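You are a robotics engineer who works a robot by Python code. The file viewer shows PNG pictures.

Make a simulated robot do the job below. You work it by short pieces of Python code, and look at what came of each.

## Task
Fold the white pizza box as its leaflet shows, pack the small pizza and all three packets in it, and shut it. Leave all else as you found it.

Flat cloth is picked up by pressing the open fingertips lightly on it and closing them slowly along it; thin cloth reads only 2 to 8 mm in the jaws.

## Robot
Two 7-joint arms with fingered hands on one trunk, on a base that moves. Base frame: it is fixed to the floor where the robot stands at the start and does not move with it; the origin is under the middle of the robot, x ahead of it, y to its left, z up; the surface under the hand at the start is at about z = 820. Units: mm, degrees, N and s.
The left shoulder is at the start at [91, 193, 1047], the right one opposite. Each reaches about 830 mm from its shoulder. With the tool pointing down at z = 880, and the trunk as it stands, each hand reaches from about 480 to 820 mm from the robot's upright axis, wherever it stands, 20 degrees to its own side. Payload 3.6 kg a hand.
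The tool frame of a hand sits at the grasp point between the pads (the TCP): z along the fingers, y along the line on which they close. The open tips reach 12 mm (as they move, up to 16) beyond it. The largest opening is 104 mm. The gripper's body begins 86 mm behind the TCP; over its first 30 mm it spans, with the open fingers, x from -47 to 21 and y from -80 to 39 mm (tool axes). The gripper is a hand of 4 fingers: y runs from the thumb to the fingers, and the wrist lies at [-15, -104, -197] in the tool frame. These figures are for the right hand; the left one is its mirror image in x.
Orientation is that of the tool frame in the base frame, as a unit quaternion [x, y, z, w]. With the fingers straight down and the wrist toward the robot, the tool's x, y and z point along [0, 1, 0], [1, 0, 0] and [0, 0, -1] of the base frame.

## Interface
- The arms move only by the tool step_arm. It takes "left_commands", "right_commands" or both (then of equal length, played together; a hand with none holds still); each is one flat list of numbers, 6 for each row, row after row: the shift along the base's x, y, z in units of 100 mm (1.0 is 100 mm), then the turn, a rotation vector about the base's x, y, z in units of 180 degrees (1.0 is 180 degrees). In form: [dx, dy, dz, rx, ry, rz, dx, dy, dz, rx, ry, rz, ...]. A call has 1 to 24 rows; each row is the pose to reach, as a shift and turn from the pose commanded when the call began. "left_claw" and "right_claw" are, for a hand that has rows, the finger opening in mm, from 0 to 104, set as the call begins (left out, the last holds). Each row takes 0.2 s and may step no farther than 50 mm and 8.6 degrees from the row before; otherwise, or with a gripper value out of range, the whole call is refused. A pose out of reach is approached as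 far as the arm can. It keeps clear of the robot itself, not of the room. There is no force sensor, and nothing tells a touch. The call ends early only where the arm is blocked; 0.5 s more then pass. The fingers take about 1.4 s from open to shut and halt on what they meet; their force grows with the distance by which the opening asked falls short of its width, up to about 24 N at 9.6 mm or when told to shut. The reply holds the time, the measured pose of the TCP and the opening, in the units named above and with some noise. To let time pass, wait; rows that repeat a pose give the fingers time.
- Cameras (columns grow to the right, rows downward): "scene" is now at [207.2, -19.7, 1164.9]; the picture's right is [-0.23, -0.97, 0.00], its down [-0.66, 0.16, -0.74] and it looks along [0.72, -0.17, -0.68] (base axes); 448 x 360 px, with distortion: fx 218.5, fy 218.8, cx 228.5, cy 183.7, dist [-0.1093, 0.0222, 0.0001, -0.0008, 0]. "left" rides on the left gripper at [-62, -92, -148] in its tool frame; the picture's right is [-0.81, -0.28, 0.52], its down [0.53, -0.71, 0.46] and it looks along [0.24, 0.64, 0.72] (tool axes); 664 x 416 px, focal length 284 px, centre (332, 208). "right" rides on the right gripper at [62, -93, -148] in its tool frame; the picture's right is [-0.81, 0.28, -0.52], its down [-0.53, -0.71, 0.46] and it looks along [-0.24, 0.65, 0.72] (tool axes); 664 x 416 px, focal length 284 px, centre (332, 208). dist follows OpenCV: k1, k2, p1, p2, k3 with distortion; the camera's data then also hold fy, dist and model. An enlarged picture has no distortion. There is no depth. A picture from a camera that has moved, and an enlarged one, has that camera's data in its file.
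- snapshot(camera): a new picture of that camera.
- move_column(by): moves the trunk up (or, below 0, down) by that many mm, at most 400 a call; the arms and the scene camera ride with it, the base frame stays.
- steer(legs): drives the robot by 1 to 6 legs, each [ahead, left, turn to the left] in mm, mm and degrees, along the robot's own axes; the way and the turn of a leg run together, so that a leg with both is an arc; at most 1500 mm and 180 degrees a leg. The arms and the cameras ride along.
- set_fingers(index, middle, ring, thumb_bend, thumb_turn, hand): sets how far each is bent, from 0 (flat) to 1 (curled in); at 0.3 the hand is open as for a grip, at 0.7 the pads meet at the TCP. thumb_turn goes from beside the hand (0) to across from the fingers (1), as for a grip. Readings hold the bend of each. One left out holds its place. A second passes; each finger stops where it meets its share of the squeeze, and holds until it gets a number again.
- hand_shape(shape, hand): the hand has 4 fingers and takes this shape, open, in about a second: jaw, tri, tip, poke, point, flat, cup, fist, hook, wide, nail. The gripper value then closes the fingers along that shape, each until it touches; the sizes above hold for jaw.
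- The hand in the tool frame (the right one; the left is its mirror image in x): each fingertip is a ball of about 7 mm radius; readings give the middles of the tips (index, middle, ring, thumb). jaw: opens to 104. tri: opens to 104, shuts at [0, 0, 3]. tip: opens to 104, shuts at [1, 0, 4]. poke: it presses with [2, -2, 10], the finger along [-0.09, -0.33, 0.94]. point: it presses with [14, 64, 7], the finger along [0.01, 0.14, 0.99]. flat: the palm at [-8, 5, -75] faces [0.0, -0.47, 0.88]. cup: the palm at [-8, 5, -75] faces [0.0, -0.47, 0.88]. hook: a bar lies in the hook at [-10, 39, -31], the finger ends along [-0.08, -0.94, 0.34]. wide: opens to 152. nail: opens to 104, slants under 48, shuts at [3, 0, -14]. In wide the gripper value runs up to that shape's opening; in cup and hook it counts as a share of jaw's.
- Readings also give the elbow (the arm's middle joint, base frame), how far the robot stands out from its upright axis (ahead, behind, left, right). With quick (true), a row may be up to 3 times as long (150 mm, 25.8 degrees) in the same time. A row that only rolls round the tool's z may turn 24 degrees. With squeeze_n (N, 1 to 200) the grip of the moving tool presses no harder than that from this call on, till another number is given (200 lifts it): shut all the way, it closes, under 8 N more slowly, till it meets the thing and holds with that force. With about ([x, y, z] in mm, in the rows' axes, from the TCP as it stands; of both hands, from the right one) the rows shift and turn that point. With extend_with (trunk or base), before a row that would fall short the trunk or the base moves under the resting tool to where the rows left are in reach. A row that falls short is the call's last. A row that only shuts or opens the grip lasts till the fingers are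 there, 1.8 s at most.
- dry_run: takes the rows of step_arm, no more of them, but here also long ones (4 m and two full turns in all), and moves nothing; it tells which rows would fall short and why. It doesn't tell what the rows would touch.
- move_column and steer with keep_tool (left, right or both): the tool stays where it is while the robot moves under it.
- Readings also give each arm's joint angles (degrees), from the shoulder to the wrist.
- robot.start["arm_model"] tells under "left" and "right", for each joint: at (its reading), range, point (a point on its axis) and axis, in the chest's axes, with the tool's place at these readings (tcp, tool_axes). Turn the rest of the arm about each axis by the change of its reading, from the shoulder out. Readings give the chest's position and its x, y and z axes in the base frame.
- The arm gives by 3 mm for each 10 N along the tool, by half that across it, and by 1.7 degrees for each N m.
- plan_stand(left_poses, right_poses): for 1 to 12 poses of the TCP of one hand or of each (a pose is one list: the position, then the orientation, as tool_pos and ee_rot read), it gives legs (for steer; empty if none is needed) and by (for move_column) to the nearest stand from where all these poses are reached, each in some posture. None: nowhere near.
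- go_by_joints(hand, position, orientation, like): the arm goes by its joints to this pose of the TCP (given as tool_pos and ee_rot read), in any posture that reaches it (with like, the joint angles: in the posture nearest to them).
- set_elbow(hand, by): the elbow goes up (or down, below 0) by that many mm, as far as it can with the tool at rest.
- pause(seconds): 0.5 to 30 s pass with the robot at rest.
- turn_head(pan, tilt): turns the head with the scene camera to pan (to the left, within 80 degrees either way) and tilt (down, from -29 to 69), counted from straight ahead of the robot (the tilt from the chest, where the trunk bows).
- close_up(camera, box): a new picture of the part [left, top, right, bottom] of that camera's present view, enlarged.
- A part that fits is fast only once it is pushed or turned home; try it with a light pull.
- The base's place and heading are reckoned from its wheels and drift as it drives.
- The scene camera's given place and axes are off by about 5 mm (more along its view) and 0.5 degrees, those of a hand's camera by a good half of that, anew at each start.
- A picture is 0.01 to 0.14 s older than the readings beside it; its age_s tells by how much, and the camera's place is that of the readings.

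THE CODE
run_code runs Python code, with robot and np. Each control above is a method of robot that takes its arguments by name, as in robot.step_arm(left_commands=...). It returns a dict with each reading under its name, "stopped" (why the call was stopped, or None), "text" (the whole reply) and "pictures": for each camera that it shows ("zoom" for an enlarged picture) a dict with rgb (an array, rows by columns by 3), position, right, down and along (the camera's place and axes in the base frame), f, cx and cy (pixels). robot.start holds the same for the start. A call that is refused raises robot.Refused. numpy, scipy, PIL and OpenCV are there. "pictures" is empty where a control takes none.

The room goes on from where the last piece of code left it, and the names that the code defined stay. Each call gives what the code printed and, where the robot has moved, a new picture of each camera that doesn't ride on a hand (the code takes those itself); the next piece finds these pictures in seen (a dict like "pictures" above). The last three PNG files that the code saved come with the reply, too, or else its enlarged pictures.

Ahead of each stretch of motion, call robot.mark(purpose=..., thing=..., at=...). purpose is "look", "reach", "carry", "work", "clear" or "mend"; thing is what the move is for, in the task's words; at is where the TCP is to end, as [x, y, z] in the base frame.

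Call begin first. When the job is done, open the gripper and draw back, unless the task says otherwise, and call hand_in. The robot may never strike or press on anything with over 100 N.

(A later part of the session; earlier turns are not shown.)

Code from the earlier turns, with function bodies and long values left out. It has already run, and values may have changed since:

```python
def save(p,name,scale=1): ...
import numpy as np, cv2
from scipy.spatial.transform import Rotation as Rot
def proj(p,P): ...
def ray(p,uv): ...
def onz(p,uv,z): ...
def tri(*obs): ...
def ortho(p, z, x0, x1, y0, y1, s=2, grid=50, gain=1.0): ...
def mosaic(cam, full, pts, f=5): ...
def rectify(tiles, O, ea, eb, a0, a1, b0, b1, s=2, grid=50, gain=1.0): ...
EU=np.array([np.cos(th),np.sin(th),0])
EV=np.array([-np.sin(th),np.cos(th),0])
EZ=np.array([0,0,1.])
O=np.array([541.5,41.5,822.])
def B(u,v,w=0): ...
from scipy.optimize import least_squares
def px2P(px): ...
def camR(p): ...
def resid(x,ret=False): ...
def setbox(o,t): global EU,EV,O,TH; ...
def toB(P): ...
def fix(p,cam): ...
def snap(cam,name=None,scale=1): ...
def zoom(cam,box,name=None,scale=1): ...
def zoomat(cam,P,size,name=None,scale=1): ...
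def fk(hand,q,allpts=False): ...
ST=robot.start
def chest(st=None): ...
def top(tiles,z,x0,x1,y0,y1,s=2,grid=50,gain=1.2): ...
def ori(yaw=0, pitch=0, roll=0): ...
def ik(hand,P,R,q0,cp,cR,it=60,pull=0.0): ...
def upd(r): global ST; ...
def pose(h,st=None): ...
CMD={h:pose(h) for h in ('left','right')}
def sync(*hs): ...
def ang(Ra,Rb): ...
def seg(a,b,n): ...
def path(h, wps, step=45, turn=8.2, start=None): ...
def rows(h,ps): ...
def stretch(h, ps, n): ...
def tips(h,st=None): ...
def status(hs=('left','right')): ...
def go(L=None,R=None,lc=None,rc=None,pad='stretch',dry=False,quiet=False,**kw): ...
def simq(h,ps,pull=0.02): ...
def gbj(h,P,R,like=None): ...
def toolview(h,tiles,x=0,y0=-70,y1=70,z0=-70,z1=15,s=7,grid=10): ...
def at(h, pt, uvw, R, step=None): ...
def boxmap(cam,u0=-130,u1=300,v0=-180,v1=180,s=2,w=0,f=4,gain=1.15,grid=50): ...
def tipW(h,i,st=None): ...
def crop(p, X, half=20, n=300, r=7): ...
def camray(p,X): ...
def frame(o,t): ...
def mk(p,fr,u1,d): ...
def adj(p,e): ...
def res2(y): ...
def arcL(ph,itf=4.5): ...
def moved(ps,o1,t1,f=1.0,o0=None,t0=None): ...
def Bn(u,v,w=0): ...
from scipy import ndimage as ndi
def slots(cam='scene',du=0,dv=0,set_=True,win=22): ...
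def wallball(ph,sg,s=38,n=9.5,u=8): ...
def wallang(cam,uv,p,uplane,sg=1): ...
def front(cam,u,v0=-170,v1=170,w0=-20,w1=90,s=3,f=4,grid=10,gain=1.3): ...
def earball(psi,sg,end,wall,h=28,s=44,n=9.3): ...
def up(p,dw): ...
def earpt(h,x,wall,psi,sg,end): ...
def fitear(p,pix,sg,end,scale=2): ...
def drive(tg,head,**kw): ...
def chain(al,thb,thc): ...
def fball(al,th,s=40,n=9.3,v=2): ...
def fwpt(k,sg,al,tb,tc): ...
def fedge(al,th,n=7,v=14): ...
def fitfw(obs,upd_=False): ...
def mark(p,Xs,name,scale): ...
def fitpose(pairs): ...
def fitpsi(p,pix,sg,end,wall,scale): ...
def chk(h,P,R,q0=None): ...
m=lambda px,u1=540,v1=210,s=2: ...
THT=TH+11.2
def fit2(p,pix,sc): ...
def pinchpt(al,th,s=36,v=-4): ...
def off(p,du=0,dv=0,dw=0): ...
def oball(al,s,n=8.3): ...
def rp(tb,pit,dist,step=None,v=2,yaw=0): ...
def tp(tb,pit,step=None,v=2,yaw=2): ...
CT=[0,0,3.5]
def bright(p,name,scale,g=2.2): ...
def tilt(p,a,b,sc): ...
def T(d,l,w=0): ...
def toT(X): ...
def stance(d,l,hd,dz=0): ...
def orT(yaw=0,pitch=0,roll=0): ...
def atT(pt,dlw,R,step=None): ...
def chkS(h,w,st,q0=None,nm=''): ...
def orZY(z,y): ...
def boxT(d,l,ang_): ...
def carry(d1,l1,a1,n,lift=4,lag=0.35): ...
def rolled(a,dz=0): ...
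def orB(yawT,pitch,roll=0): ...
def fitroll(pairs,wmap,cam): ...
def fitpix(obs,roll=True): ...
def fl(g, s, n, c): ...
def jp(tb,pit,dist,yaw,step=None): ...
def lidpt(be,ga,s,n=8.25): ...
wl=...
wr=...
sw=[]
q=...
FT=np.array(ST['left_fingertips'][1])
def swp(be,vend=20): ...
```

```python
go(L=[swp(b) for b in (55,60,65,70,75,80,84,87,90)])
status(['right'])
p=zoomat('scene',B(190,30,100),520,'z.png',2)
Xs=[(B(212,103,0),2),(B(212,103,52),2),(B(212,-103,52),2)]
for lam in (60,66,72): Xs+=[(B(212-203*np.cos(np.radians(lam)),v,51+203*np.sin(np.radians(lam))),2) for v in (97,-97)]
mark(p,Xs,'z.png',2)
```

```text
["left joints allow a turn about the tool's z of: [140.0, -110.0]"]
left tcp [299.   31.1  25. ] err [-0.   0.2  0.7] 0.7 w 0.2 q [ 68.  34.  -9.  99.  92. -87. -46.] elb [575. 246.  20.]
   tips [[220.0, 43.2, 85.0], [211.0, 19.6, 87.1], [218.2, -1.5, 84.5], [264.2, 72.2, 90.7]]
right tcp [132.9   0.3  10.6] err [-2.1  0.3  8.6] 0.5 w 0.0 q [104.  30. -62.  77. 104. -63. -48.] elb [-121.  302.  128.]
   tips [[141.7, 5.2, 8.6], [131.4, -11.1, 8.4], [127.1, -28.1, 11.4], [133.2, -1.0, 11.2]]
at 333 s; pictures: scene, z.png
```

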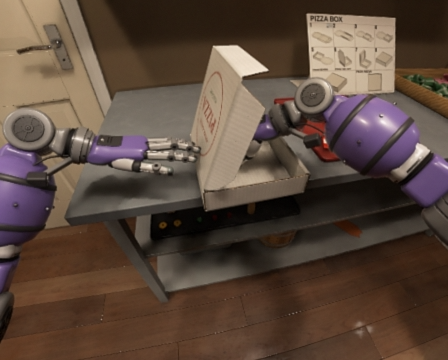

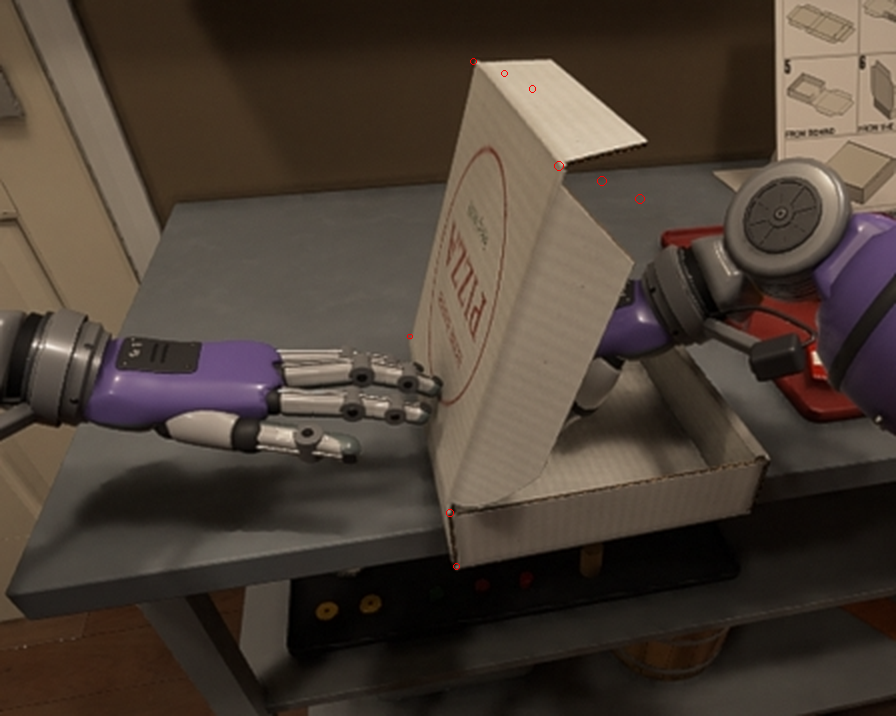

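```python
zoomat('scene',B(200,100,40),150,'z.png',2)
print(ST['left_fingertips'],ST['left_bend'])
```

```text
[[-12.2, 96.0, -24.9], [11.4, 105.1, -23.3], [32.5, 97.5, -23.6], [-41.1, 57.3, -47.3]] [0.0, 0.0, 0.0, 0.32, 0.0]
at 333 s; pictures: z.png
```

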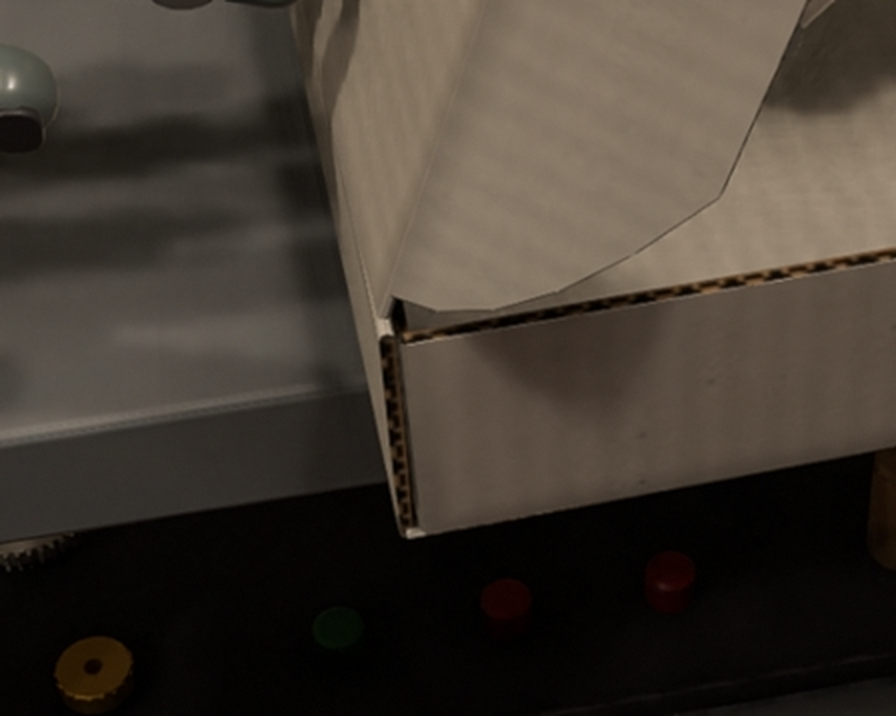

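```python
P,R=CMD['left']
go(L=[(P-2.5*EU-1*EZ,R),(P-5*EU-2*EZ,R)],quiet=True)
r=upd(robot.pause(seconds=10))
status()
p=zoomat('scene',B(190,30,100),520)
Xs=[(B(212,103,0),2),(B(212,103,52),2),(B(212,-103,52),2)]
for lam in (60,66,72): Xs+=[(B(212-203*np.cos(np.radians(lam)),v,51+203*np.sin(np.radians(lam))),2) for v in (97,-97)]
mark(p,Xs,'z.png',2)
```

```text
["left joints allow a turn about the tool's z of: [140.0, -110.0]"]
left tcp [295.6  30.4  23.4] err [ 1.6 -0.4  1.1] 0.6 w 0.2 q [ 68.  34.  -9.  99.  91. -86. -46.] elb [569. 245.  20.]
   tips [[216.5, 42.6, 83.2], [205.5, 18.9, 84.0], [214.7, -2.1, 82.7], [260.7, 71.7, 89.0]]
right tcp [132.9   0.3  10.5] err [-2.1  0.3  8.5] 0.5 w 0.0 q [104.  30. -62.  77. 104. -63. -48.] elb [-121.  302.  128.]
   tips [[141.6, 5.2, 8.5], [131.4, -11.1, 8.3], [127.1, -28.1, 11.3], [133.2, -1.0, 11.1]]
at 344 s; pictures: scene, z.png
```

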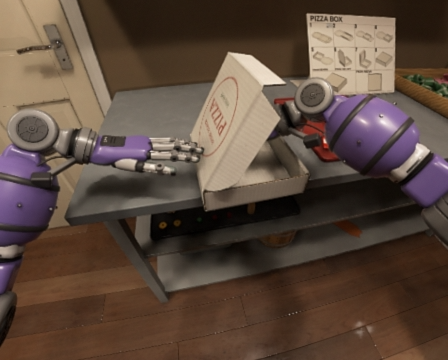

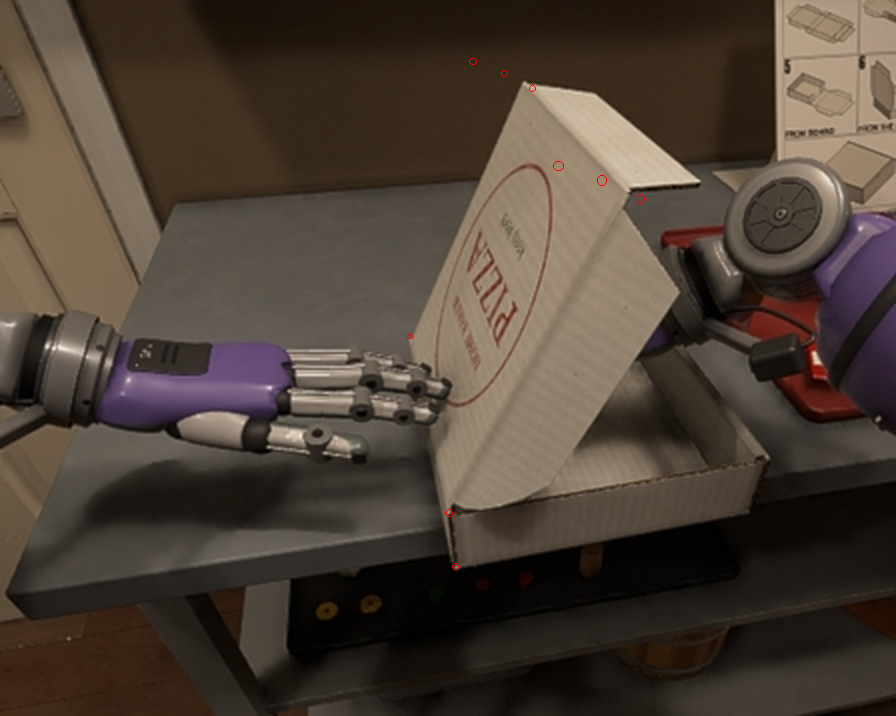

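```python
robot.mark(purpose='clear',thing='lid of the pizza box',at=[float(x) for x in at('left',FT,(310,40,70),orT(-85,24))[0]])
wl=[at('left',FT,(225,20,86),orT(-88,22),10),at('left',FT,(265,25,82),orT(-87,23),14),at('left',FT,(310,40,70),orT(-85,24),25)]
go(L=path('left',wl),quiet=True)
wr=[at('right',[0,0,0],(130,0,30),ori(-19,14),15),at('right',[0,0,0],(70,2,82),ori(-10,7)),at('right',CT,(2.5,4,72),ori(0,0))]
wl=[at('left',FT,(345,110,85),orT(-70,22)),at('left',FT,(330,170,120),orT(-55,15))]
robot.mark(purpose='reach',thing='front wall of the pizza box',at=[float(x) for x in at('right',CT,(2.5,4,22),ori(0,0))[0]])
pr=path('right',wr); 
go(R=pr[:3],quiet=True)
go(L=path('left',wl),R=pr[3:],rc=34)
p=zoomat('scene',B(170,0,80),600,'z.png',2)
```

```text
["left joints allow a turn about the tool's z of: [140.0, -190.0]"]
["right joints allow a turn about the tool's z of: [210.0, -50.0]"]
['left hand out of reach, approached as far as the arm can: row 5 (row 5: joint 4 at its end (1 is at the shoulder); short by 21.0 mm and 4.0 degrees)', "left joints allow a turn about the tool's z of: [190.0, 0.0]", "right joints allow a turn about the tool's z of: [220.0, -20.0]"]
left tcp [418.1 186.5  49.1] err [ 11.9 -46.  -25.3] 9.4 w 0.2 q [ 20.  41.  41. 144.  95. -84. -21.] elb [664. 429.   2.]
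   tips [[338.2, 162.8, 104.4], [337.7, 137.2, 101.9], [355.3, 121.5, 103.5], [366.1, 207.4, 112.9]]
right tcp [18.9  5.6 77.3] err [16.4  1.6  1.8] 3.3 w 33.5 q [120.  26. -63.  53. 108. -95. -72.] elb [-111.  279.  204.]
   tips [[43.1, 10.6, 74.4], [41.8, -6.7, 74.0], [42.1, -23.0, 78.5], [-6.4, 7.0, 74.0]]
at 350 s; pictures: scene, z.png
```

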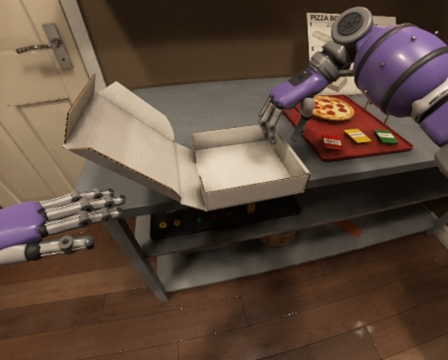

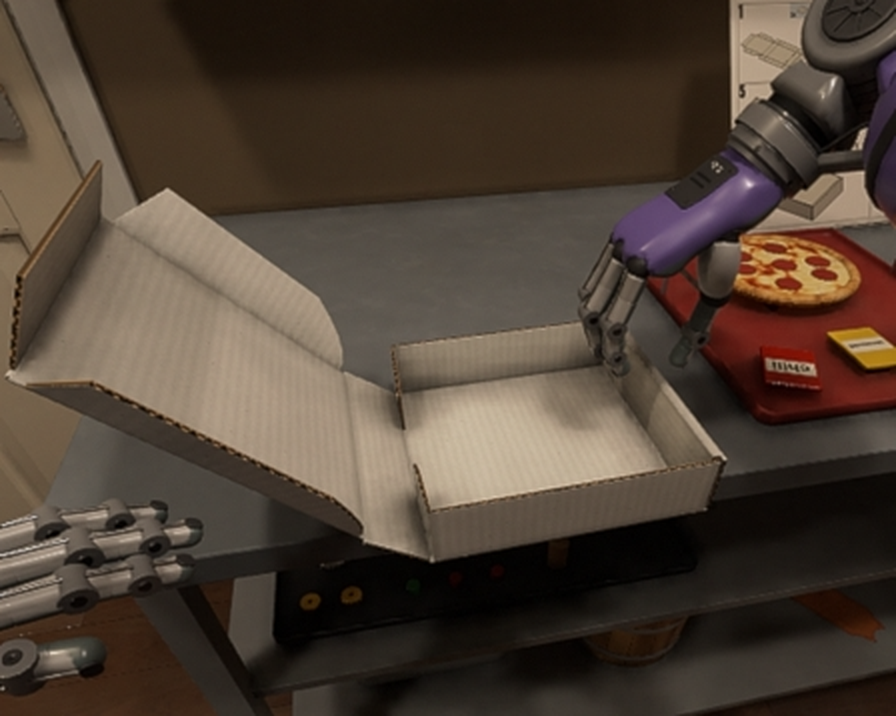

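```python
sync()
def onplane(p,uv,P0,n):
    d=ray(p,uv); 
    o=p['position']; d=d[1] if isinstance(d,tuple) else d
    return o+d*((P0-o)@n)/(d@n)
for nm,uv,v in (('lid near front',(8,376),98),('lid far front',(104,217),-98),('lidcrease near',(363,542),103),('lidcrease far',(345,372),-103),('back near',(432,561),103),('front near',(710,510),105),('front top near',(724,461),104)):
    X=toB(onplane(p,np.array(uv)/2,B(0,v,0),EV)); print(nm,X.round(1),round(np.degrees(np.arctan2(X[2]+1.25,X[0]-212)),1))
```

```text
lid near front [391.   98.  181.2] 45.5
lid far front [389.2 -98.  179.3] 45.5
lidcrease near [254.9 103.   32.3] 38.0
lidcrease far [ 253.2 -103.    29.7] 36.9
back near [211.5 103.   -0.9] 142.7
front near [ -3.8 105.   -0.9] 179.9
front top near [ -1.4 104.   49.5] 166.6
at 350 s; pictures: none, as the robot has not moved
```

```python
wr=[at('right',CT,(3,4,64),ori(0,0)),at('right',CT,(2.5,4,22),ori(0,0),22)]
go(R=path('right',wr),quiet=True)
go(R=[CMD['right']],rc=0)
p=zoomat('scene',B(20,0,40),260,'z.png',2)
pr=carry(85,-90,32,16)
q=None
for w in pr[3::4]: q=chk('right',w[0],w[1],q)
go(R=pr,dry=True)
```

```text
["right joints allow a turn about the tool's z of: [230.0, -10.0]"]
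["right joints allow a turn about the tool's z of: [230.0, -10.0]"]
right tcp [ 1.8  3.4 27.4] err [-0.7 -0.6  1.9] 0.3 w 6.0 q [117.  25. -66.  48. 107. -94. -80.] elb [-104.  277.  190.]
   tips [[11.1, 9.7, 24.0], [11.7, -7.8, 23.3], [11.5, -24.5, 28.0], [-9.7, 3.7, 24.7]]
right [ 3.  1. 28.] [114.  30. -64.  58. 105. -86. -66.] err 0.0 margin 29 elb [-125.  292.  180.]
right [12. -5. 30.] [112.  35. -64.  71.  97. -75. -43.] err 0.0 margin 40 elb [-146.  312.  171.]
right [ 44. -11.  30.] [111.  36. -66.  83.  84. -67. -13.] err 0.0 margin 48 elb [-150.  316.  168.]
right [ 64. -16.  30.] [111.  35. -68.  88.  74. -66.   6.] err 0.0 margin 49 elb [-145.  312.  168.]
16 rows; every row is in reach
right fingertips at the last pose, as now bent (base frame): [[540.0, -28.0, 848.0], [545.0, -44.0, 848.0], [549.0, -61.0, 852.0], [522.0, -39.0, 849.0]]
at 353 s; pictures: scene, z.png
```

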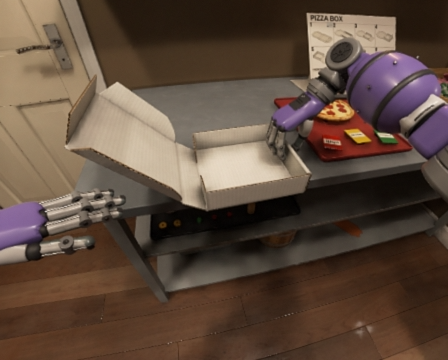

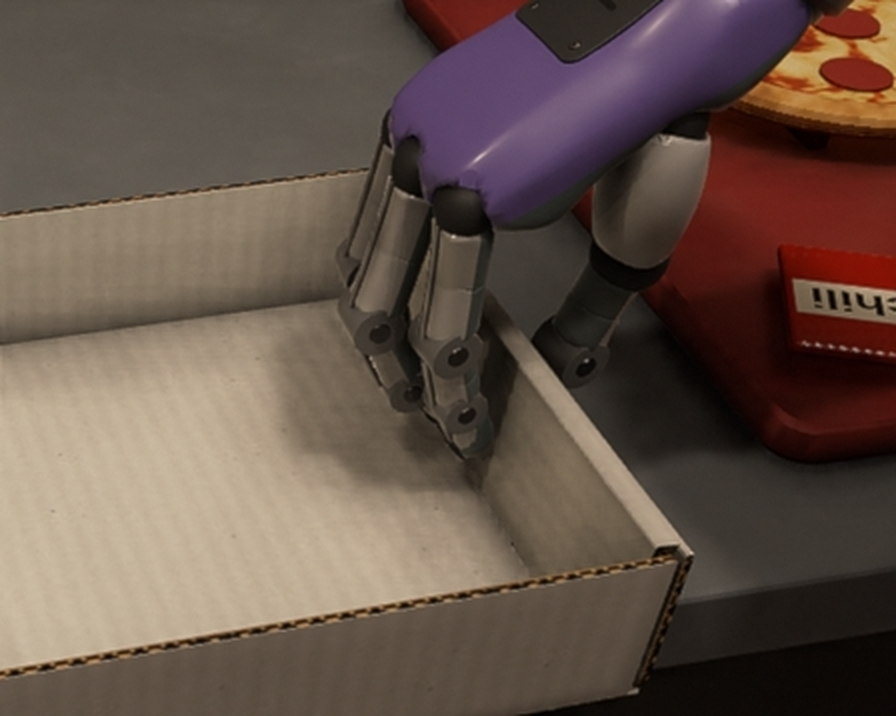

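```python
pr=carry(85,-90,32,16,lift=3,lag=0.1)
pr+= [(pr[-1][0]-3*EZ,pr[-1][1])]
robot.mark(purpose='carry',thing='pizza box',at=[float(x) for x in pr[-1][0]])
go(R=pr,quiet=True)
setbox(T(85,-90),THT+32)
status(['right'])
im=boxmap('scene',-60,330,-170,170,s=2); im.save('bm.png')
```

```text
["right joints allow a turn about the tool's z of: [150.0, -70.0]"]
right tcp [ 3.   3.1 27. ] err [ 0.5 -0.9  1.5] 0.1 w 4.9 q [115.  36. -74.  88.  77. -63.   7.] elb [-390.  -16.  181.]
   tips [[11.0, 11.0, 24.0], [11.8, -6.8, 23.8], [11.9, -23.3, 27.2], [-6.7, 4.2, 24.8]]
at 357 s; pictures: scene, bm.png
```

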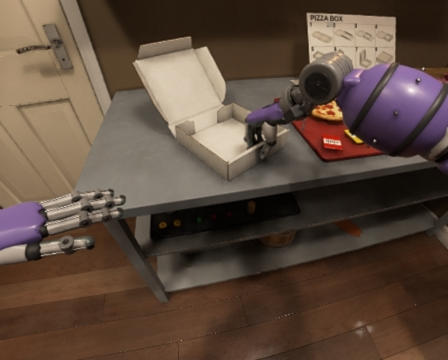

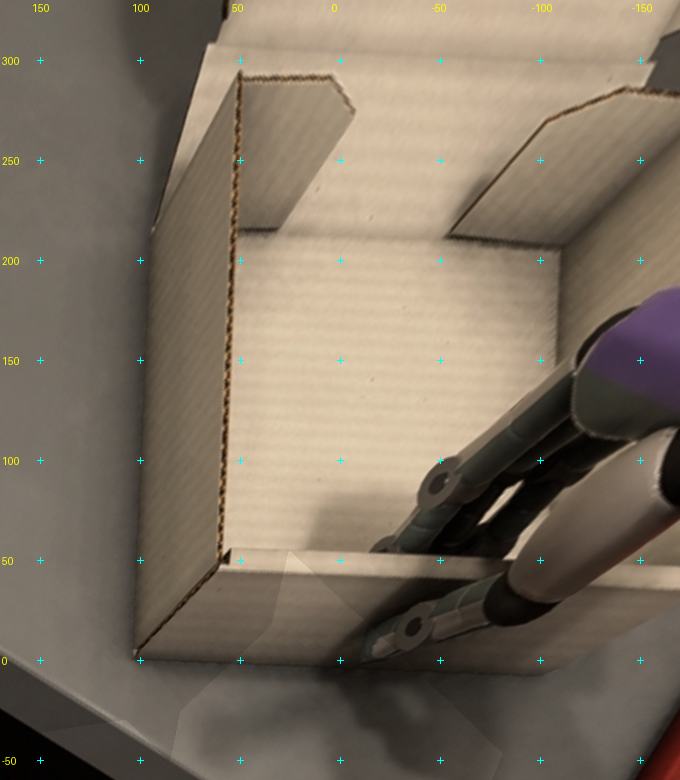

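```python
fitpose([((-1.75,104.5),(2,102.5)),((-1.75,-104.5),(-7.5,-103)),((212,103),(215,94)),((209,-102),(206,-110))])
print(toT(O),TH-THT)
def cage(C,hd,rad=92,th=52,psi=24,roll=3,out=0,zt=-3):
    # C: world point of pizza centre at ball height; hd: heading vs table; returns left,right poses
    res={}
    for h,s in (('left',1),('right',-1)):
        R=orT(hd-s*psi,0,-s*roll)
        a=np.radians(THT+hd+s*(90-psi)); er=np.array([np.cos(a),np.sin(a),0])
        M=C+er*(rad*np.cos(np.radians(th))+out)
        res[h]=(M-R@np.array([-s*3,0,zt]),R)
    return res
BC=B(108.5,0,8); print(toT(BC))
for st_ in [(-350,-250,5),(-340,-260,8),(-360,-300,12),(-330,-280,0)]:
    st=stance(*st_); print(st_)
    for nm,C,hd in (('pz',T(300,-400,22),-8),('pzup',T(300,-400,110),-8),('boxup',BC+90*EZ,TH-THT),('box',BC,TH-THT)):
        c=cage(C,hd)
        chkS('left',c['left'],st,[90,40,-40,80,70,-80,0],nm); chkS('right',c['right'],st,[90,40,-40,80,70,-80,0],nm)
```

```text
shift [-0.4 -0.4 -2.2] res [-0.2  1.6  1.3 -1.7  0.4  0.4 -1.5 -0.3]
edge at u -84.8 vs table 29.8
[ 84.83 -90.55   0.  ] 29.80431925184424
[178.98 -36.62   8.  ]
(-350, -250, 5)
pz left [ 332. -350.   19.] [115. -10. -64.  42.  58. -63.  12.] err 0.0 margin 13 elb [ 28. -98. 180.]
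pz right [ 316. -457.   19.] [ 95.  49. -45.  87.  61. -73.  17.] err 0.0 margin 42 elb [ -25. -632.  130.]
pzup left [ 332. -350.  107.] [125. -12. -62.  38.  63. -69.  11.] err 0.0 margin 11 elb [  29. -107.  233.]
pzup right [ 316. -457.  107.] [109.  49. -48.  85.  67. -81.  17.] err 0.0 margin 34 elb [  -9. -630.  178.]
boxup left [173.  23.  95.] [107.  59. -54. 118.  62. -88.  53.] err 0.0 margin 26 elb [-125.  226.  183.]
boxup right [227. -72.  95.] [117.   7. -63.  77.  67. -76.  16.] err 0.0 margin 30 elb [  66. -414.  188.]
box left [173.  23.   5.] [ 88.  58. -48. 119.  50. -81.  52.] err 0.0 margin 25 elb [-144.  222.  128.]
box right [227. -72.   5.] [105.   8. -64.  78.  59. -71.  15.] err 0.0 margin 31 elb [  54. -418.  128.]
(-340, -260, 8)
pz left [ 332. -350.   19.] [115. -12. -66.  43.  59. -63.  12.] err 0.0 margin 11 elb [ 28. -98. 180.]
pz right [ 316. -457.   19.] [ 92.  54. -43.  93.  61. -73.  20.] err 0.0 margin 42 elb [ -17. -648.  132.]
pzup left [ 332. -350.  107.] [125. -13. -64.  40.  65. -69.  11.] err 0.0 margin 10 elb [  30. -107.  234.]
pzup right [ 316. -457.  107.] [106.  55. -47.  91.  68. -81.  21.] err 0.0 margin 34 elb [  -0. -645.  177.]
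boxup left [173.  23.  95.] [108.  57. -55. 117.  62. -87.  51.] err 0.0 margin 27 elb [-129.  221.  182.]
boxup right [227. -72.  95.] [116.  10. -63.  82.  66. -77.  20.] err 0.0 margin 33 elb [  85. -421.  184.]
box left [173.  23.   5.] [ 89.  56. -50. 119.  50. -81.  51.] err 0.0 margin 25 elb [-148.  216.  125.]
box right [227. -72.   5.] [104.  11. -64.  83.  57. -72.  18.] err 0.0 margin 34 elb [  72. -425.  123.]
(-360, -300, 12)
pz left [ 332. -350.   19.] [118. -20. -62.  24.  65. -59.  -3.] err 0.0 margin 3 elb [  -8. -156.  202.]
pz right [ 316. -457.   19.] [ 92.  54. -43.  92.  59. -73.  24.] err 0.0 margin 42 elb [  -9. -663.  132.]
pzup left [ 332. -350.  107.] [131. -23. -59.  12.  71. -64.  -9.] err 30.1 margin 0 elb [ -14. -172.  265.]
pzup right [ 316. -457.  107.] [107.  54. -47.  90.  65. -82.  24.] err 0.0 margin 33 elb [   8. -659.  178.]
boxup left [173.  23.  95.] [108.  52. -54. 107.  62. -85.  42.] err 0.0 margin 30 elb [-157.  180.  176.]
boxup right [227. -72.  95.] [117.   8. -62.  73.  64. -76.  18.] err 0.0 margin 31 elb [  74. -418.  189.]
box left [173.  23.   5.] [ 92.  51. -50. 108.  52. -78.  41.] err 0.0 margin 36 elb [-175.  174.  120.]
box right [227. -72.   5.] [106.   9. -62.  75.  56. -70.  17.] err 0.0 margin 32 elb [  63. -423.  130.]
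(-330, -280, 0)
pz left [ 332. -350.   19.] [109.   7. -61.  67.  53. -71.  21.] err 0.0 margin 30 elb [ 63. -68. 146.]
pz right [ 316. -457.   19.] [ 98.  41. -50.  90.  58. -75.  22.] err 0.0 margin 40 elb [ -11. -656.  126.]
pzup left [ 332. -350.  107.] [119.   6. -61.  65.  60. -77.  21.] err 0.0 margin 29 elb [ 72. -73. 202.]
pzup right [ 316. -457.  107.] [111.  41. -53.  88.  65. -82.  23.] err 0.0 margin 33 elb [   6. -656.  179.]
boxup left [173.  23.  95.] [ 93.  74. -40. 124.  67. -85.  50.] err 0.0 margin 20 elb [-139.  213.  187.]
boxup right [227. -72.  95.] [119.  -4. -67.  71.  68. -73.  18.] err 0.0 margin 19 elb [  69. -420.  202.]
box left [173.  23.   5.] [ 72.  74. -35. 125.  55. -74.  52.] err 0.0 margin 19 elb [-159.  213.  155.]
box right [227. -72.   5.] [108.  -3. -69.  72.  59. -68.  17.] err 0.0 margin 20 elb [  59. -424.  142.]
at 357 s; pictures: none, as the robot has not moved
```

```python
FS=(-345,-275,1)
def relpose(w,st_):
    # world pose w wanted after driving to st_ -> pose now
    rx,ry,rh=ST['robot x, y, heading']; Rz=Rot.from_euler('z',rh-(THT+st_[2]),degrees=True).as_matrix(); X=T(st_[0],st_[1]); X[2]=0
    return (np.array([rx,ry,0])+Rz@(w[0]-X),Rz@w[1])
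RLf=(T(235,-190,150),orT(-28,0)); RRf=(T(260,-480,150),orT(18,0))
a=relpose(RLf,FS); b=relpose(RRf,FS); print(toT(a[0]),toT(b[0]))
cp,cR=chest(); chk('left',*a); chk('right',*b)
P,R=CMD['right']
robot.mark(purpose='clear',thing='pizza box',at=[float(x) for x in b[0]])
go(R=[(P,R),(P,R)],rc=36,quiet=True)
pr=path('right',[(P+20*EZ,R,10),(P+55*EZ,R,20),b])
pl=path('left',[a])
go(L=pl,R=pr,dry=True)
go(L=pl,R=pr)
```

```text
[ 67.76  60.63 150.  ] [  29.48 -227.92  150.  ]
left [ 60. 140. 150.] [116.  33. -54. 101.  67. -90.  30.] err 0.0 margin 25 elb [ 78. 487. 196.]
right [-116.  -92.  150.] [125.  54. -67.  98.  77. -79.  26.] err 0.0 margin 36 elb [-484.  -48.  234.]
["right joints allow a turn about the tool's z of: [150.0, -70.0]"]
8 rows; every row is in reach
left fingertips at the last pose, as now bent (base frame): [[600.0, 19.0, 995.0], [625.0, 23.0, 990.0], [639.0, 42.0, 995.0], [555.0, 37.0, 1018.0]]
right fingertips at the last pose, as now bent (base frame): [[462.0, -155.0, 968.0], [459.0, -170.0, 969.0], [456.0, -187.0, 972.0], [411.0, -150.0, 969.0]]
["left joints allow a turn about the tool's z of: [100.0, -140.0]", "right joints allow a turn about the tool's z of: [140.0, -100.0]"]
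left tcp [ 56.5 139.7 149.6] err [-3.8  0.1 -0.4] 0.5 w 0.2 q [ 108.   25.  -40.  101.   58. -101.   25.] elb [ 61. 458. 153.]
   tips [[77.9, 45.2, 173.8], [102.9, 43.9, 167.7], [120.4, 59.0, 172.5], [37.6, 71.5, 196.5]]
right tcp [-113.6  -90.6  148.6] err [ 2.7  1.1 -1.4] 0.1 w 35.6 q [127.  54. -70.  98.  78. -78.  26.] elb [-484.  -47.  240.]
   tips [[-88.7, -95.7, 144.2], [-94.7, -110.7, 146.2], [-101.2, -126.3, 148.5], [-136.8, -80.1, 145.9]]
at 360 s; pictures: scene
```

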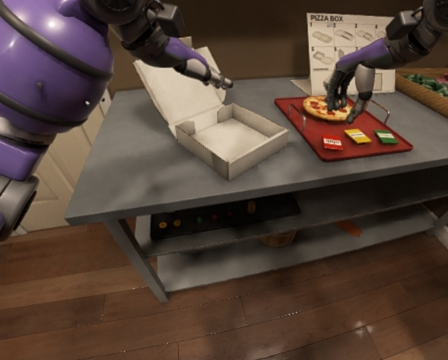

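```python
A_s=zoomat('scene',T(230,-400,15),480,'a.png',2)
A_r=snap('right','b.png',1.3)
A_l=snap('left','c.png',1.3)
```

```text
at 360 s; pictures: a.png, b.png, c.png
```

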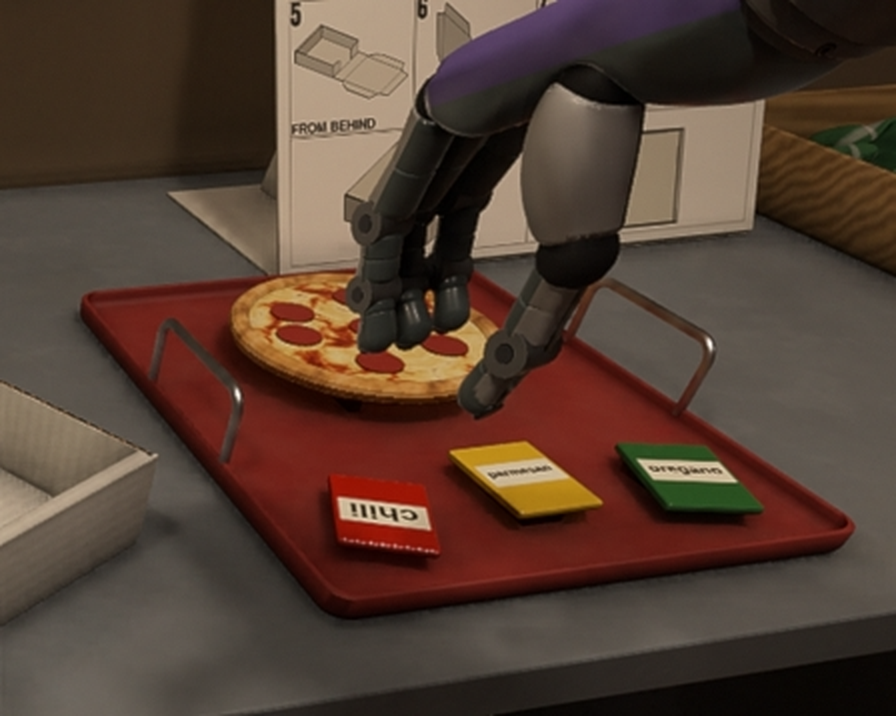

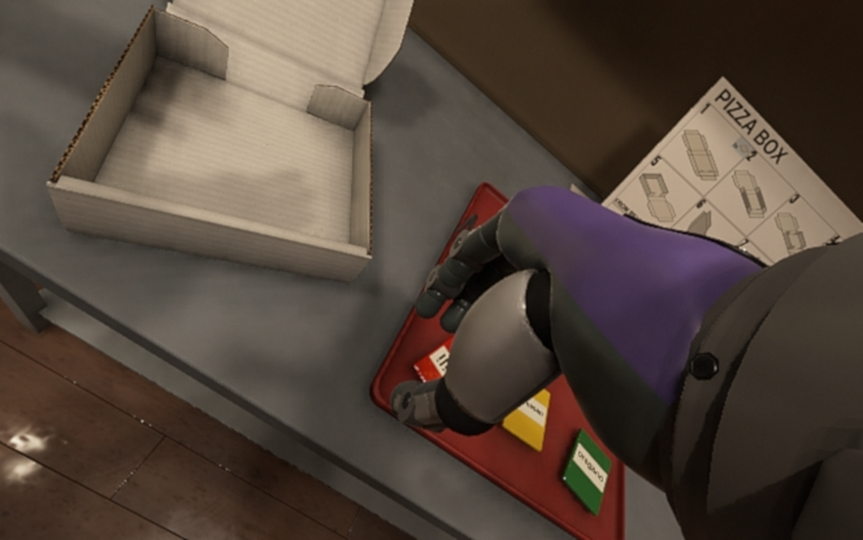

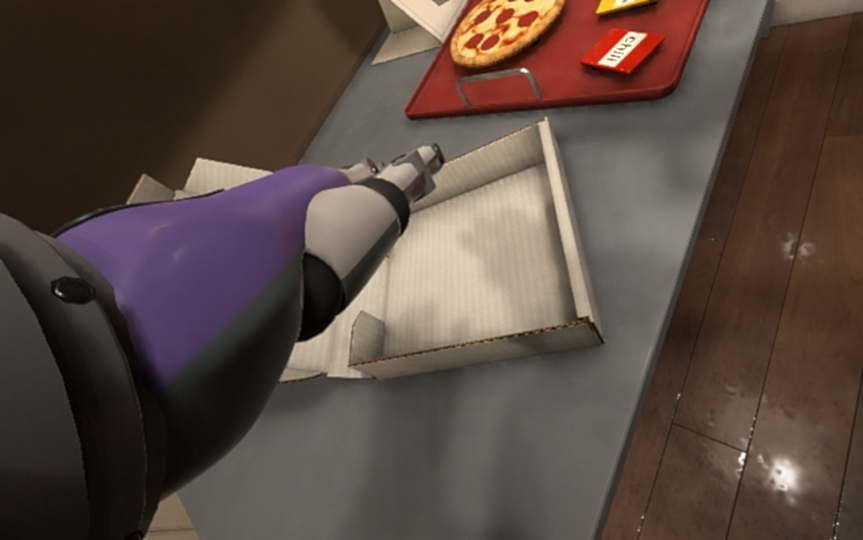

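```python
zt=O[2]+18
PK0={}
for nm,px in (('chili',[(329,475),(424,483),(440,554),(338,541)]),('parm',[(450,450),(527,441),(603,502),(522,516)]),('oreg',[(615,444),(703,445),(764,511),(670,511)])):
    X=np.array([toT(onz(A_s,np.array(q)/2,zt)) for q in px]); PK0[nm]=X; print(nm,X[:,:2].round(0).tolist(),X.mean(0).round(0))
print('tray',[toT(onz(A_s,np.array(q)/2,O[2]+9)).round(0).tolist() for q in ((82,294),(335,604),(856,524))])
print('pizza',[toT(onz(A_s,np.array(q)/2,O[2]+27)).round(0).tolist() for q in ((231,315),(330,272),(400,397),(290,370),(495,335))])
st=stance(*FS)
for nm in PK0:
    c=PK0[nm].mean(0)
    for yaw in (-20,0,20,70,90): chkS('right',(T(*c),orT(yaw,0)),st,[90,40,-40,80,70,-80,0],nm+str(yaw))
```

```text
chili [[145.0, -294.0], [128.0, -340.0], [67.0, -310.0], [88.0, -267.0]] [ 107. -303.   18.]
parm [[155.0, -374.0], [155.0, -422.0], [92.0, -422.0], [89.0, -372.0]] [ 123. -397.   18.]
oreg [[142.0, -469.0], [131.0, -517.0], [67.0, -498.0], [77.0, -450.0]] [ 104. -483.   18.]
tray [[414.0, -255.0, 9.0], [52.0, -247.0, 9.0], [57.0, -552.0, 9.0]]
pizza [[324.0, -321.0, 27.0], [374.0, -420.0, 27.0], [201.0, -368.0, 27.0], [245.0, -321.0, 27.0], [262.0, -472.0, 27.0]]
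chili-20 right [ 107. -303.   18.] [ 133.   26.  -99.  129.   61. -102.  122.] err 0.0 margin 13 elb [  41. -565.  258.]
chili0 right [ 107. -303.   18.] [119.  34. -86. 133.  50. -99.  95.] err 0.0 margin 11 elb [  24. -606.  196.]
chili20 right [ 107. -303.   18.] [107.  40. -72. 134.  48. -91.  68.] err 0.0 margin 10 elb [  -2. -634.  150.]
chili70 right [ 107. -303.   18.] [ 95.  43. -55. 122.  77. -75.   1.] err 0.0 margin 22 elb [ -30. -650.  112.]
chili90 right [ 107. -303.   18.] [ 97.  40. -55. 113.  90. -78. -24.] err 0.0 margin 31 elb [ -19. -640.  116.]
parm-20 right [ 123. -397.   18.] [ 121.   47.  -87.  135.   52. -103.  104.] err 0.0 margin 9 elb [ -14. -663.  205.]
parm0 right [ 123. -397.   18.] [104.  53. -69. 137.  48. -95.  77.] err 0.0 margin 7 elb [ -48. -688.  157.]
parm20 right [ 123. -397.   18.] [ 93.  56. -55. 135.  53. -84.  51.] err 0.0 margin 9 elb [ -77. -704.  134.]
parm70 right [ 123. -397.   18.] [ 87.  55. -44. 119.  87. -75. -16.] err 0.0 margin 25 elb [ -83. -703.  120.]
parm90 right [ 123. -397.   18.] [ 92.  52. -48. 110.  99. -81. -39.] err 0.0 margin 34 elb [ -63. -690.  125.]
oreg-20 right [ 104. -483.   18.] [ 100.   65.  -64.  142.   48. -101.   88.] err 0.0 margin 2 elb [-101. -729.  168.]
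oreg0 right [ 104. -483.   18.] [ 84.  70. -46. 141.  51. -87.  64.] err 0.0 margin 3 elb [-140. -745.  155.]
oreg20 right [ 104. -483.   18.] [ 73.  74. -34. 137.  62. -73.  38.] err 0.0 margin 7 elb [-167. -754.  157.]
oreg70 right [ 104. -483.   18.] [ 75.  69. -31. 118.  98. -74. -30.] err 0.0 margin 26 elb [-149. -744.  141.]
oreg90 right [ 104. -483.   18.] [ 84.  65. -39. 110. 107. -83. -51.] err 0.0 margin 32 elb [-120. -732.  140.]
at 360 s; pictures: none, as the robot has not moved
```

```python
robot.mark(purpose='reach',thing='small pizza',at=[float(x) for x in RRf[0]])
r=drive(T(FS[0],FS[1]),THT+FS[2])
print(r['text'][:900])
print(toT(np.array(ST['robot x, y, heading'][:2]+[0])),ST['robot x, y, heading'][2]-THT)
snap('scene','a.png',2);snap('right','b.png',1.3);snap('left','c.png',1.3);
```

```text
[ 206.16 -361.54] [-467.45   58.79] -28.988751184945237
t: 364.5
left_tool_pos: [634.8, -188.0, 971.1]
left_ee_rot: [0.927, 0.376, 0.0, -0.003]
left_grip_width: 0.2
left_shape: flat
left_bend: [0.0, 0.0, 0.0, 0.32, 0.0]
left_fingertips: [[-12.2, 96.0, -24.9], [10.9, 105.8, -18.9], [32.5, 97.5, -23.6], [-41.1, 57.3, -47.3]]
left_joint angles: [107.5, 25.3, -40.2, 100.9, 57.5, -100.8, 24.9]
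left_elbow: [508.8, 103.7, 976.4]
right_tool_pos: [574.1, -467.4, 970.5]
right_ee_rot: [0.707, 0.708, 0.0, 0.0]
right_grip_width: 35.6
right_shape: jaw
right_bend: [0.57, 0.57, 0.56, 0.56, 1.0]
right_fingertips: [[5.6, 24.8, 4.5], [-10.5, 25.5, 2.5], [-27.4, 25.9, 0.1], [0.1, -25.5, 2.7]]
right_joint angles: [127.3, 54.2, -69.8, 97.5, 77.8, -77.9, 25.8]
right_elbow: [219.2, -579.9, 1062.3]
trunk travel left (down, up): [-274.0, 263.0]
robot x, y, heading: [60.8, -82.0, -16.9]
stands out: [692.0, 288.0, 384.0, 503.0]
chest position: [132.5, -103.8, 1057.3]
ch
[-350.01 -271.88 -821.95] 0.815568066899008
at 365 s; pictures: scene, a.png, b.png, c.png
```

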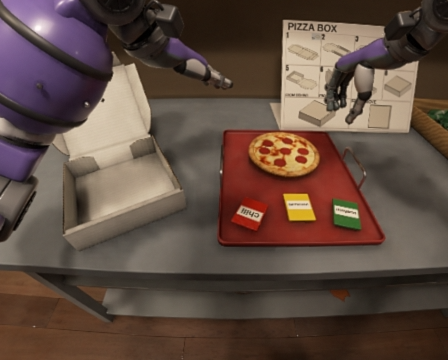

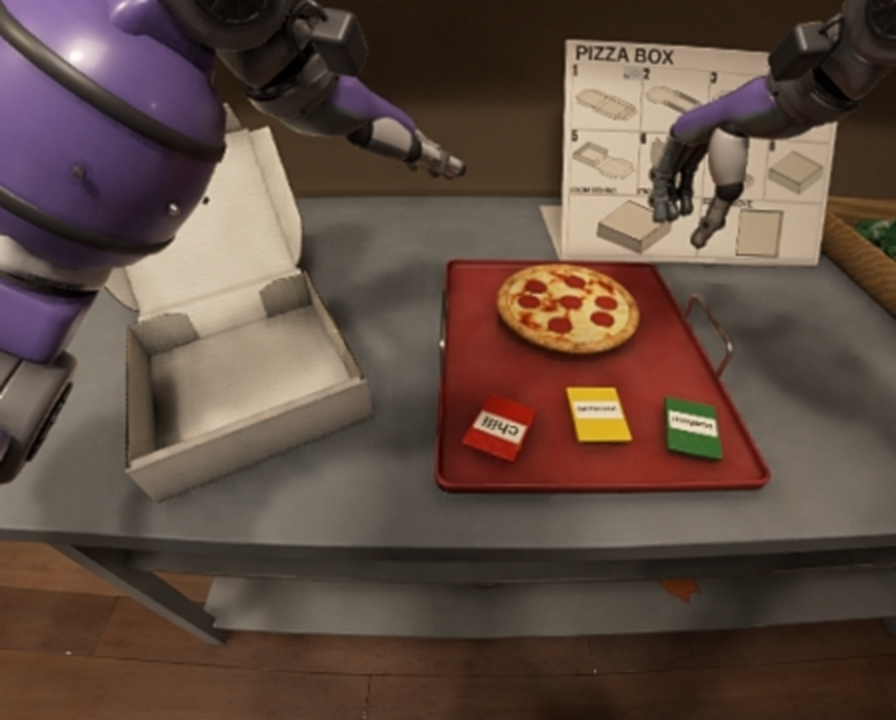

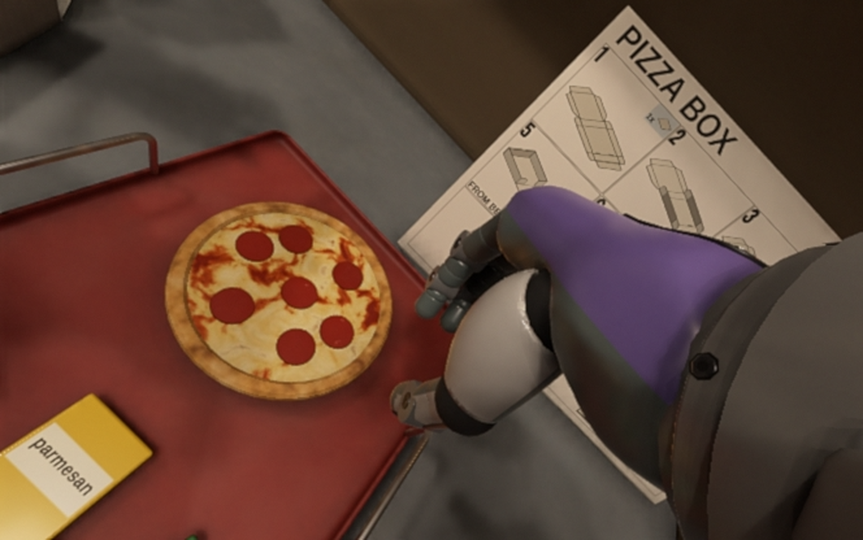

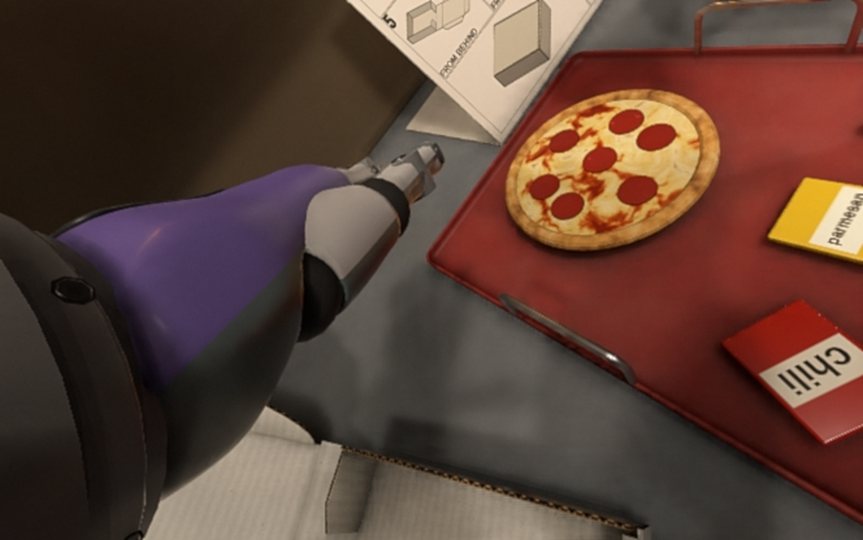

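```python
PZ=T(288,-398,25)
Zs=zoomat('scene',PZ,260,'a.png',2); Zr=zoomat('right',PZ,330,'b.png',1.4); Zl=zoomat('left',PZ,330,'c.png',1.4)
for p in (Zs,Zr,Zl): print(p['rgb'].shape,toT(p['position']).round(0))
```

```text
(358, 448, 3) [-139. -265.  338.]
(416, 664, 3) [ 147. -450.  301.]
(416, 664, 3) [ 124. -208.  295.]
at 365 s; pictures: a.png, b.png, c.png
```

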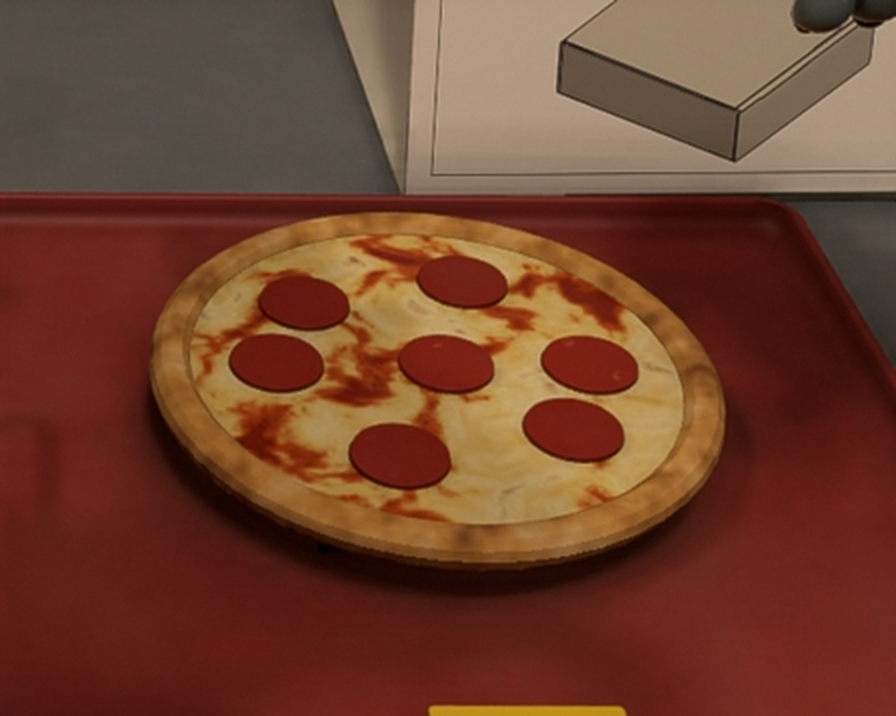

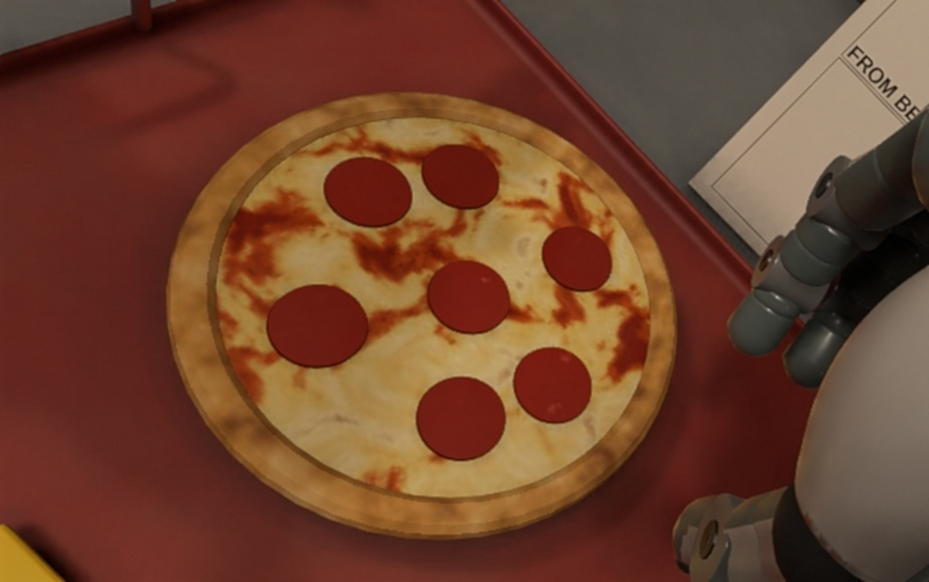

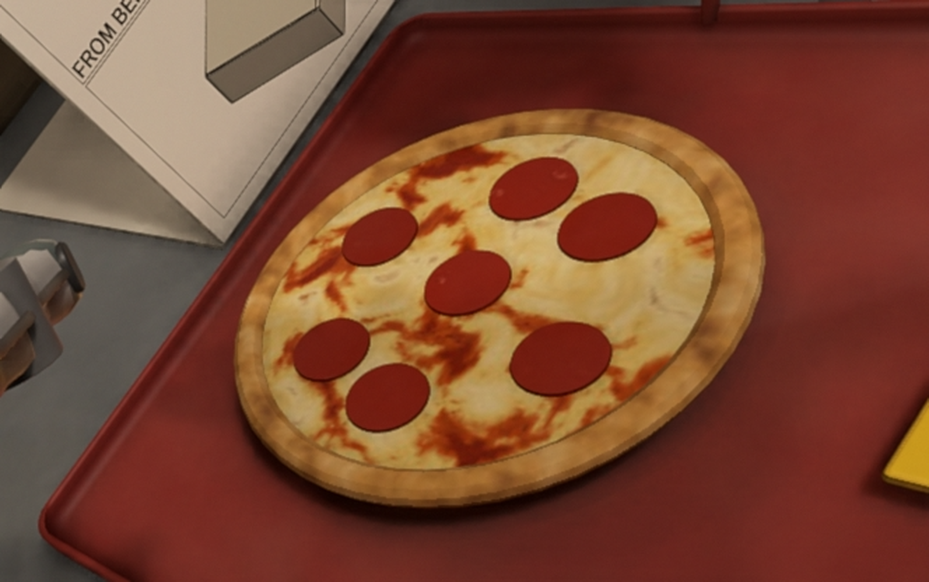

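```python
pep={'c':((446,363),(468,297),(468,282)),'n':((400,455),(317,325),(561,358)),'l1':((276,362),(367,191),(388,397)),'l2':((304,302),(460,176),(332,349)),'f':((462,281),(577,258),(380,236)),'r1':((589,364),(552,385),(534,188)),'r2':((573,429),(461,418),(607,226))}
for k,(a,b,c) in pep.items():
    X=tri((Zs,np.array(a)/2),(Zr,np.array(b)/1.4),(Zl,np.array(c)/1.4)); X2=tri((Zr,np.array(b)/1.4),(Zl,np.array(c)/1.4))
    X=X[0] if isinstance(X,tuple) else X; X2=X2[0] if isinstance(X2,tuple) else X2
    print(k,toT(X).round(1),toT(X2).round(1),(proj(Zs,X2)*2-a).round(1),(proj(Zr,X2)*1.4-b).round(1),(proj(Zl,X2)*1.4-c).round(1))
def outline(p):
    rgb=p['rgb'].astype(float); m=(rgb[...,1]>0.5*rgb[...,0])&(rgb[...,0]>1.45*rgb[...,2])&(rgb[...,0]>60)
    lab,n=ndi.label(m); uv=proj(p,PZ); sz=ndi.sum(m,lab,range(1,n+1)); m=ndi.binary_fill_holes(lab==1+np.argmax(sz))
    c=max(cv2.findContours(m.astype(np.uint8),cv2.RETR_EXTERNAL,cv2.CHAIN_APPROX_NONE)[0],key=len)[:,0].astype(float)+0.5
    return c
for nm,p in (('s',Zs),('r',Zr),('l',Zl)):
    c=outline(p)
    for w in (22,25,28):
        X=np.array([toT(onz(p,q,O[2]+w)) for q in c[::6]])[:,:2]
        s=least_squares(lambda z:np.linalg.norm(X-z[:2],axis=1)-z[2],[288,-398,85],loss='soft_l1'); print(nm,w,s.x.round(1),np.abs(s.fun).max().round(1))
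```

```text
c [ 287.3 -400.2   27.5] [ 287.4 -400.1   27.3] [-1.6  0.7] [ 2.6 -2.8] [3.7 1.4]
n [ 243.7 -379.2   27.5] [ 243.7 -379.    27.3] [-2.2  0.2] [ 2.6 -2.4] [3.4 1.1]
l1 [ 287.6 -349.1   27.4] [ 287.7 -348.9   27.1] [-1.8  1. ] [ 2.3 -2.2] [3.1 1.4]
l2 [ 319.1 -361.4   27.4] [ 319.3 -361.3   26.9] [-1.8  1.8] [ 2.2 -2.3] [3.  1.5]
f [ 331.2 -413.2   27.5] [ 331.4 -413.    27.3] [-2.   0.7] [ 2.1 -2.3] [3.  1.4]
r1 [ 286.9 -443.    27.7] [ 286.9 -442.8   27.5] [-1.8  0.4] [ 2.6 -3. ] [3.9 1.4]
r2 [ 255.8 -430.9   27.6] [ 255.8 -430.7   27.6] [-1.9 -0.4] [ 2.7 -3. ] [4.  1.2]
s 22 [ 292.9 -398.4   87.4] 2.3
s 25 [ 288.8 -397.1   86.5] 2.2
s 28 [ 284.7 -395.8   85.7] 2.2
r 22 [ 288.3 -396.    85.6] 0.8
r 25 [ 286.8 -396.6   84.6] 0.8
r 28 [ 285.3 -397.2   83.7] 0.8
l 22 [ 291.3 -398.5   86.9] 1.5
l 25 [ 289.5 -396.4   86. ] 1.5
l 28 [ 287.6 -394.3   85. ] 1.5
at 365 s; pictures: none, as the robot has not moved
```

```python
robot.mark(purpose='reach',thing='small pizza',at=[float(x) for x in cage(T(288,-396.5,21),-5)['right'][0]])
r=upd(robot.set_fingers(index=0.22,middle=1.0,ring=1.0,thumb_bend=0.22,thumb_turn=1.0,hand='right'))
r=upd(robot.set_fingers(index=0.22,middle=1.0,ring=1.0,thumb_bend=0.22,thumb_turn=1.0,hand='left'))
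for h in ('left','right'): print(ST[h+'_fingertips'],ST[h+'_bend'],ST[h+'_shape'])
HRs=zoomat('scene',pose('right')[0]+35*EZ,240,'a.png',2); HLs=zoomat('scene',pose('left')[0]+35*EZ,240,'b.png',2); snap('right','c.png',1.3);
```

```text
[[-7.7, 67.3, -0.8], [10.7, 57.0, 7.5], [33.7, 51.3, 1.3], [-83.3, -10.8, -29.5]] [0.24, 0.3, 0.36, 0.32, 0.3] fingers
[[7.8, 67.2, -0.4], [-10.4, -17.2, -45.3], [-23.3, -22.3, -47.9], [0.1, -65.7, -1.6]] [0.23, 0.93, 0.92, 0.12, 0.97] fingers
at 367 s; pictures: scene, a.png, b.png, c.png
```

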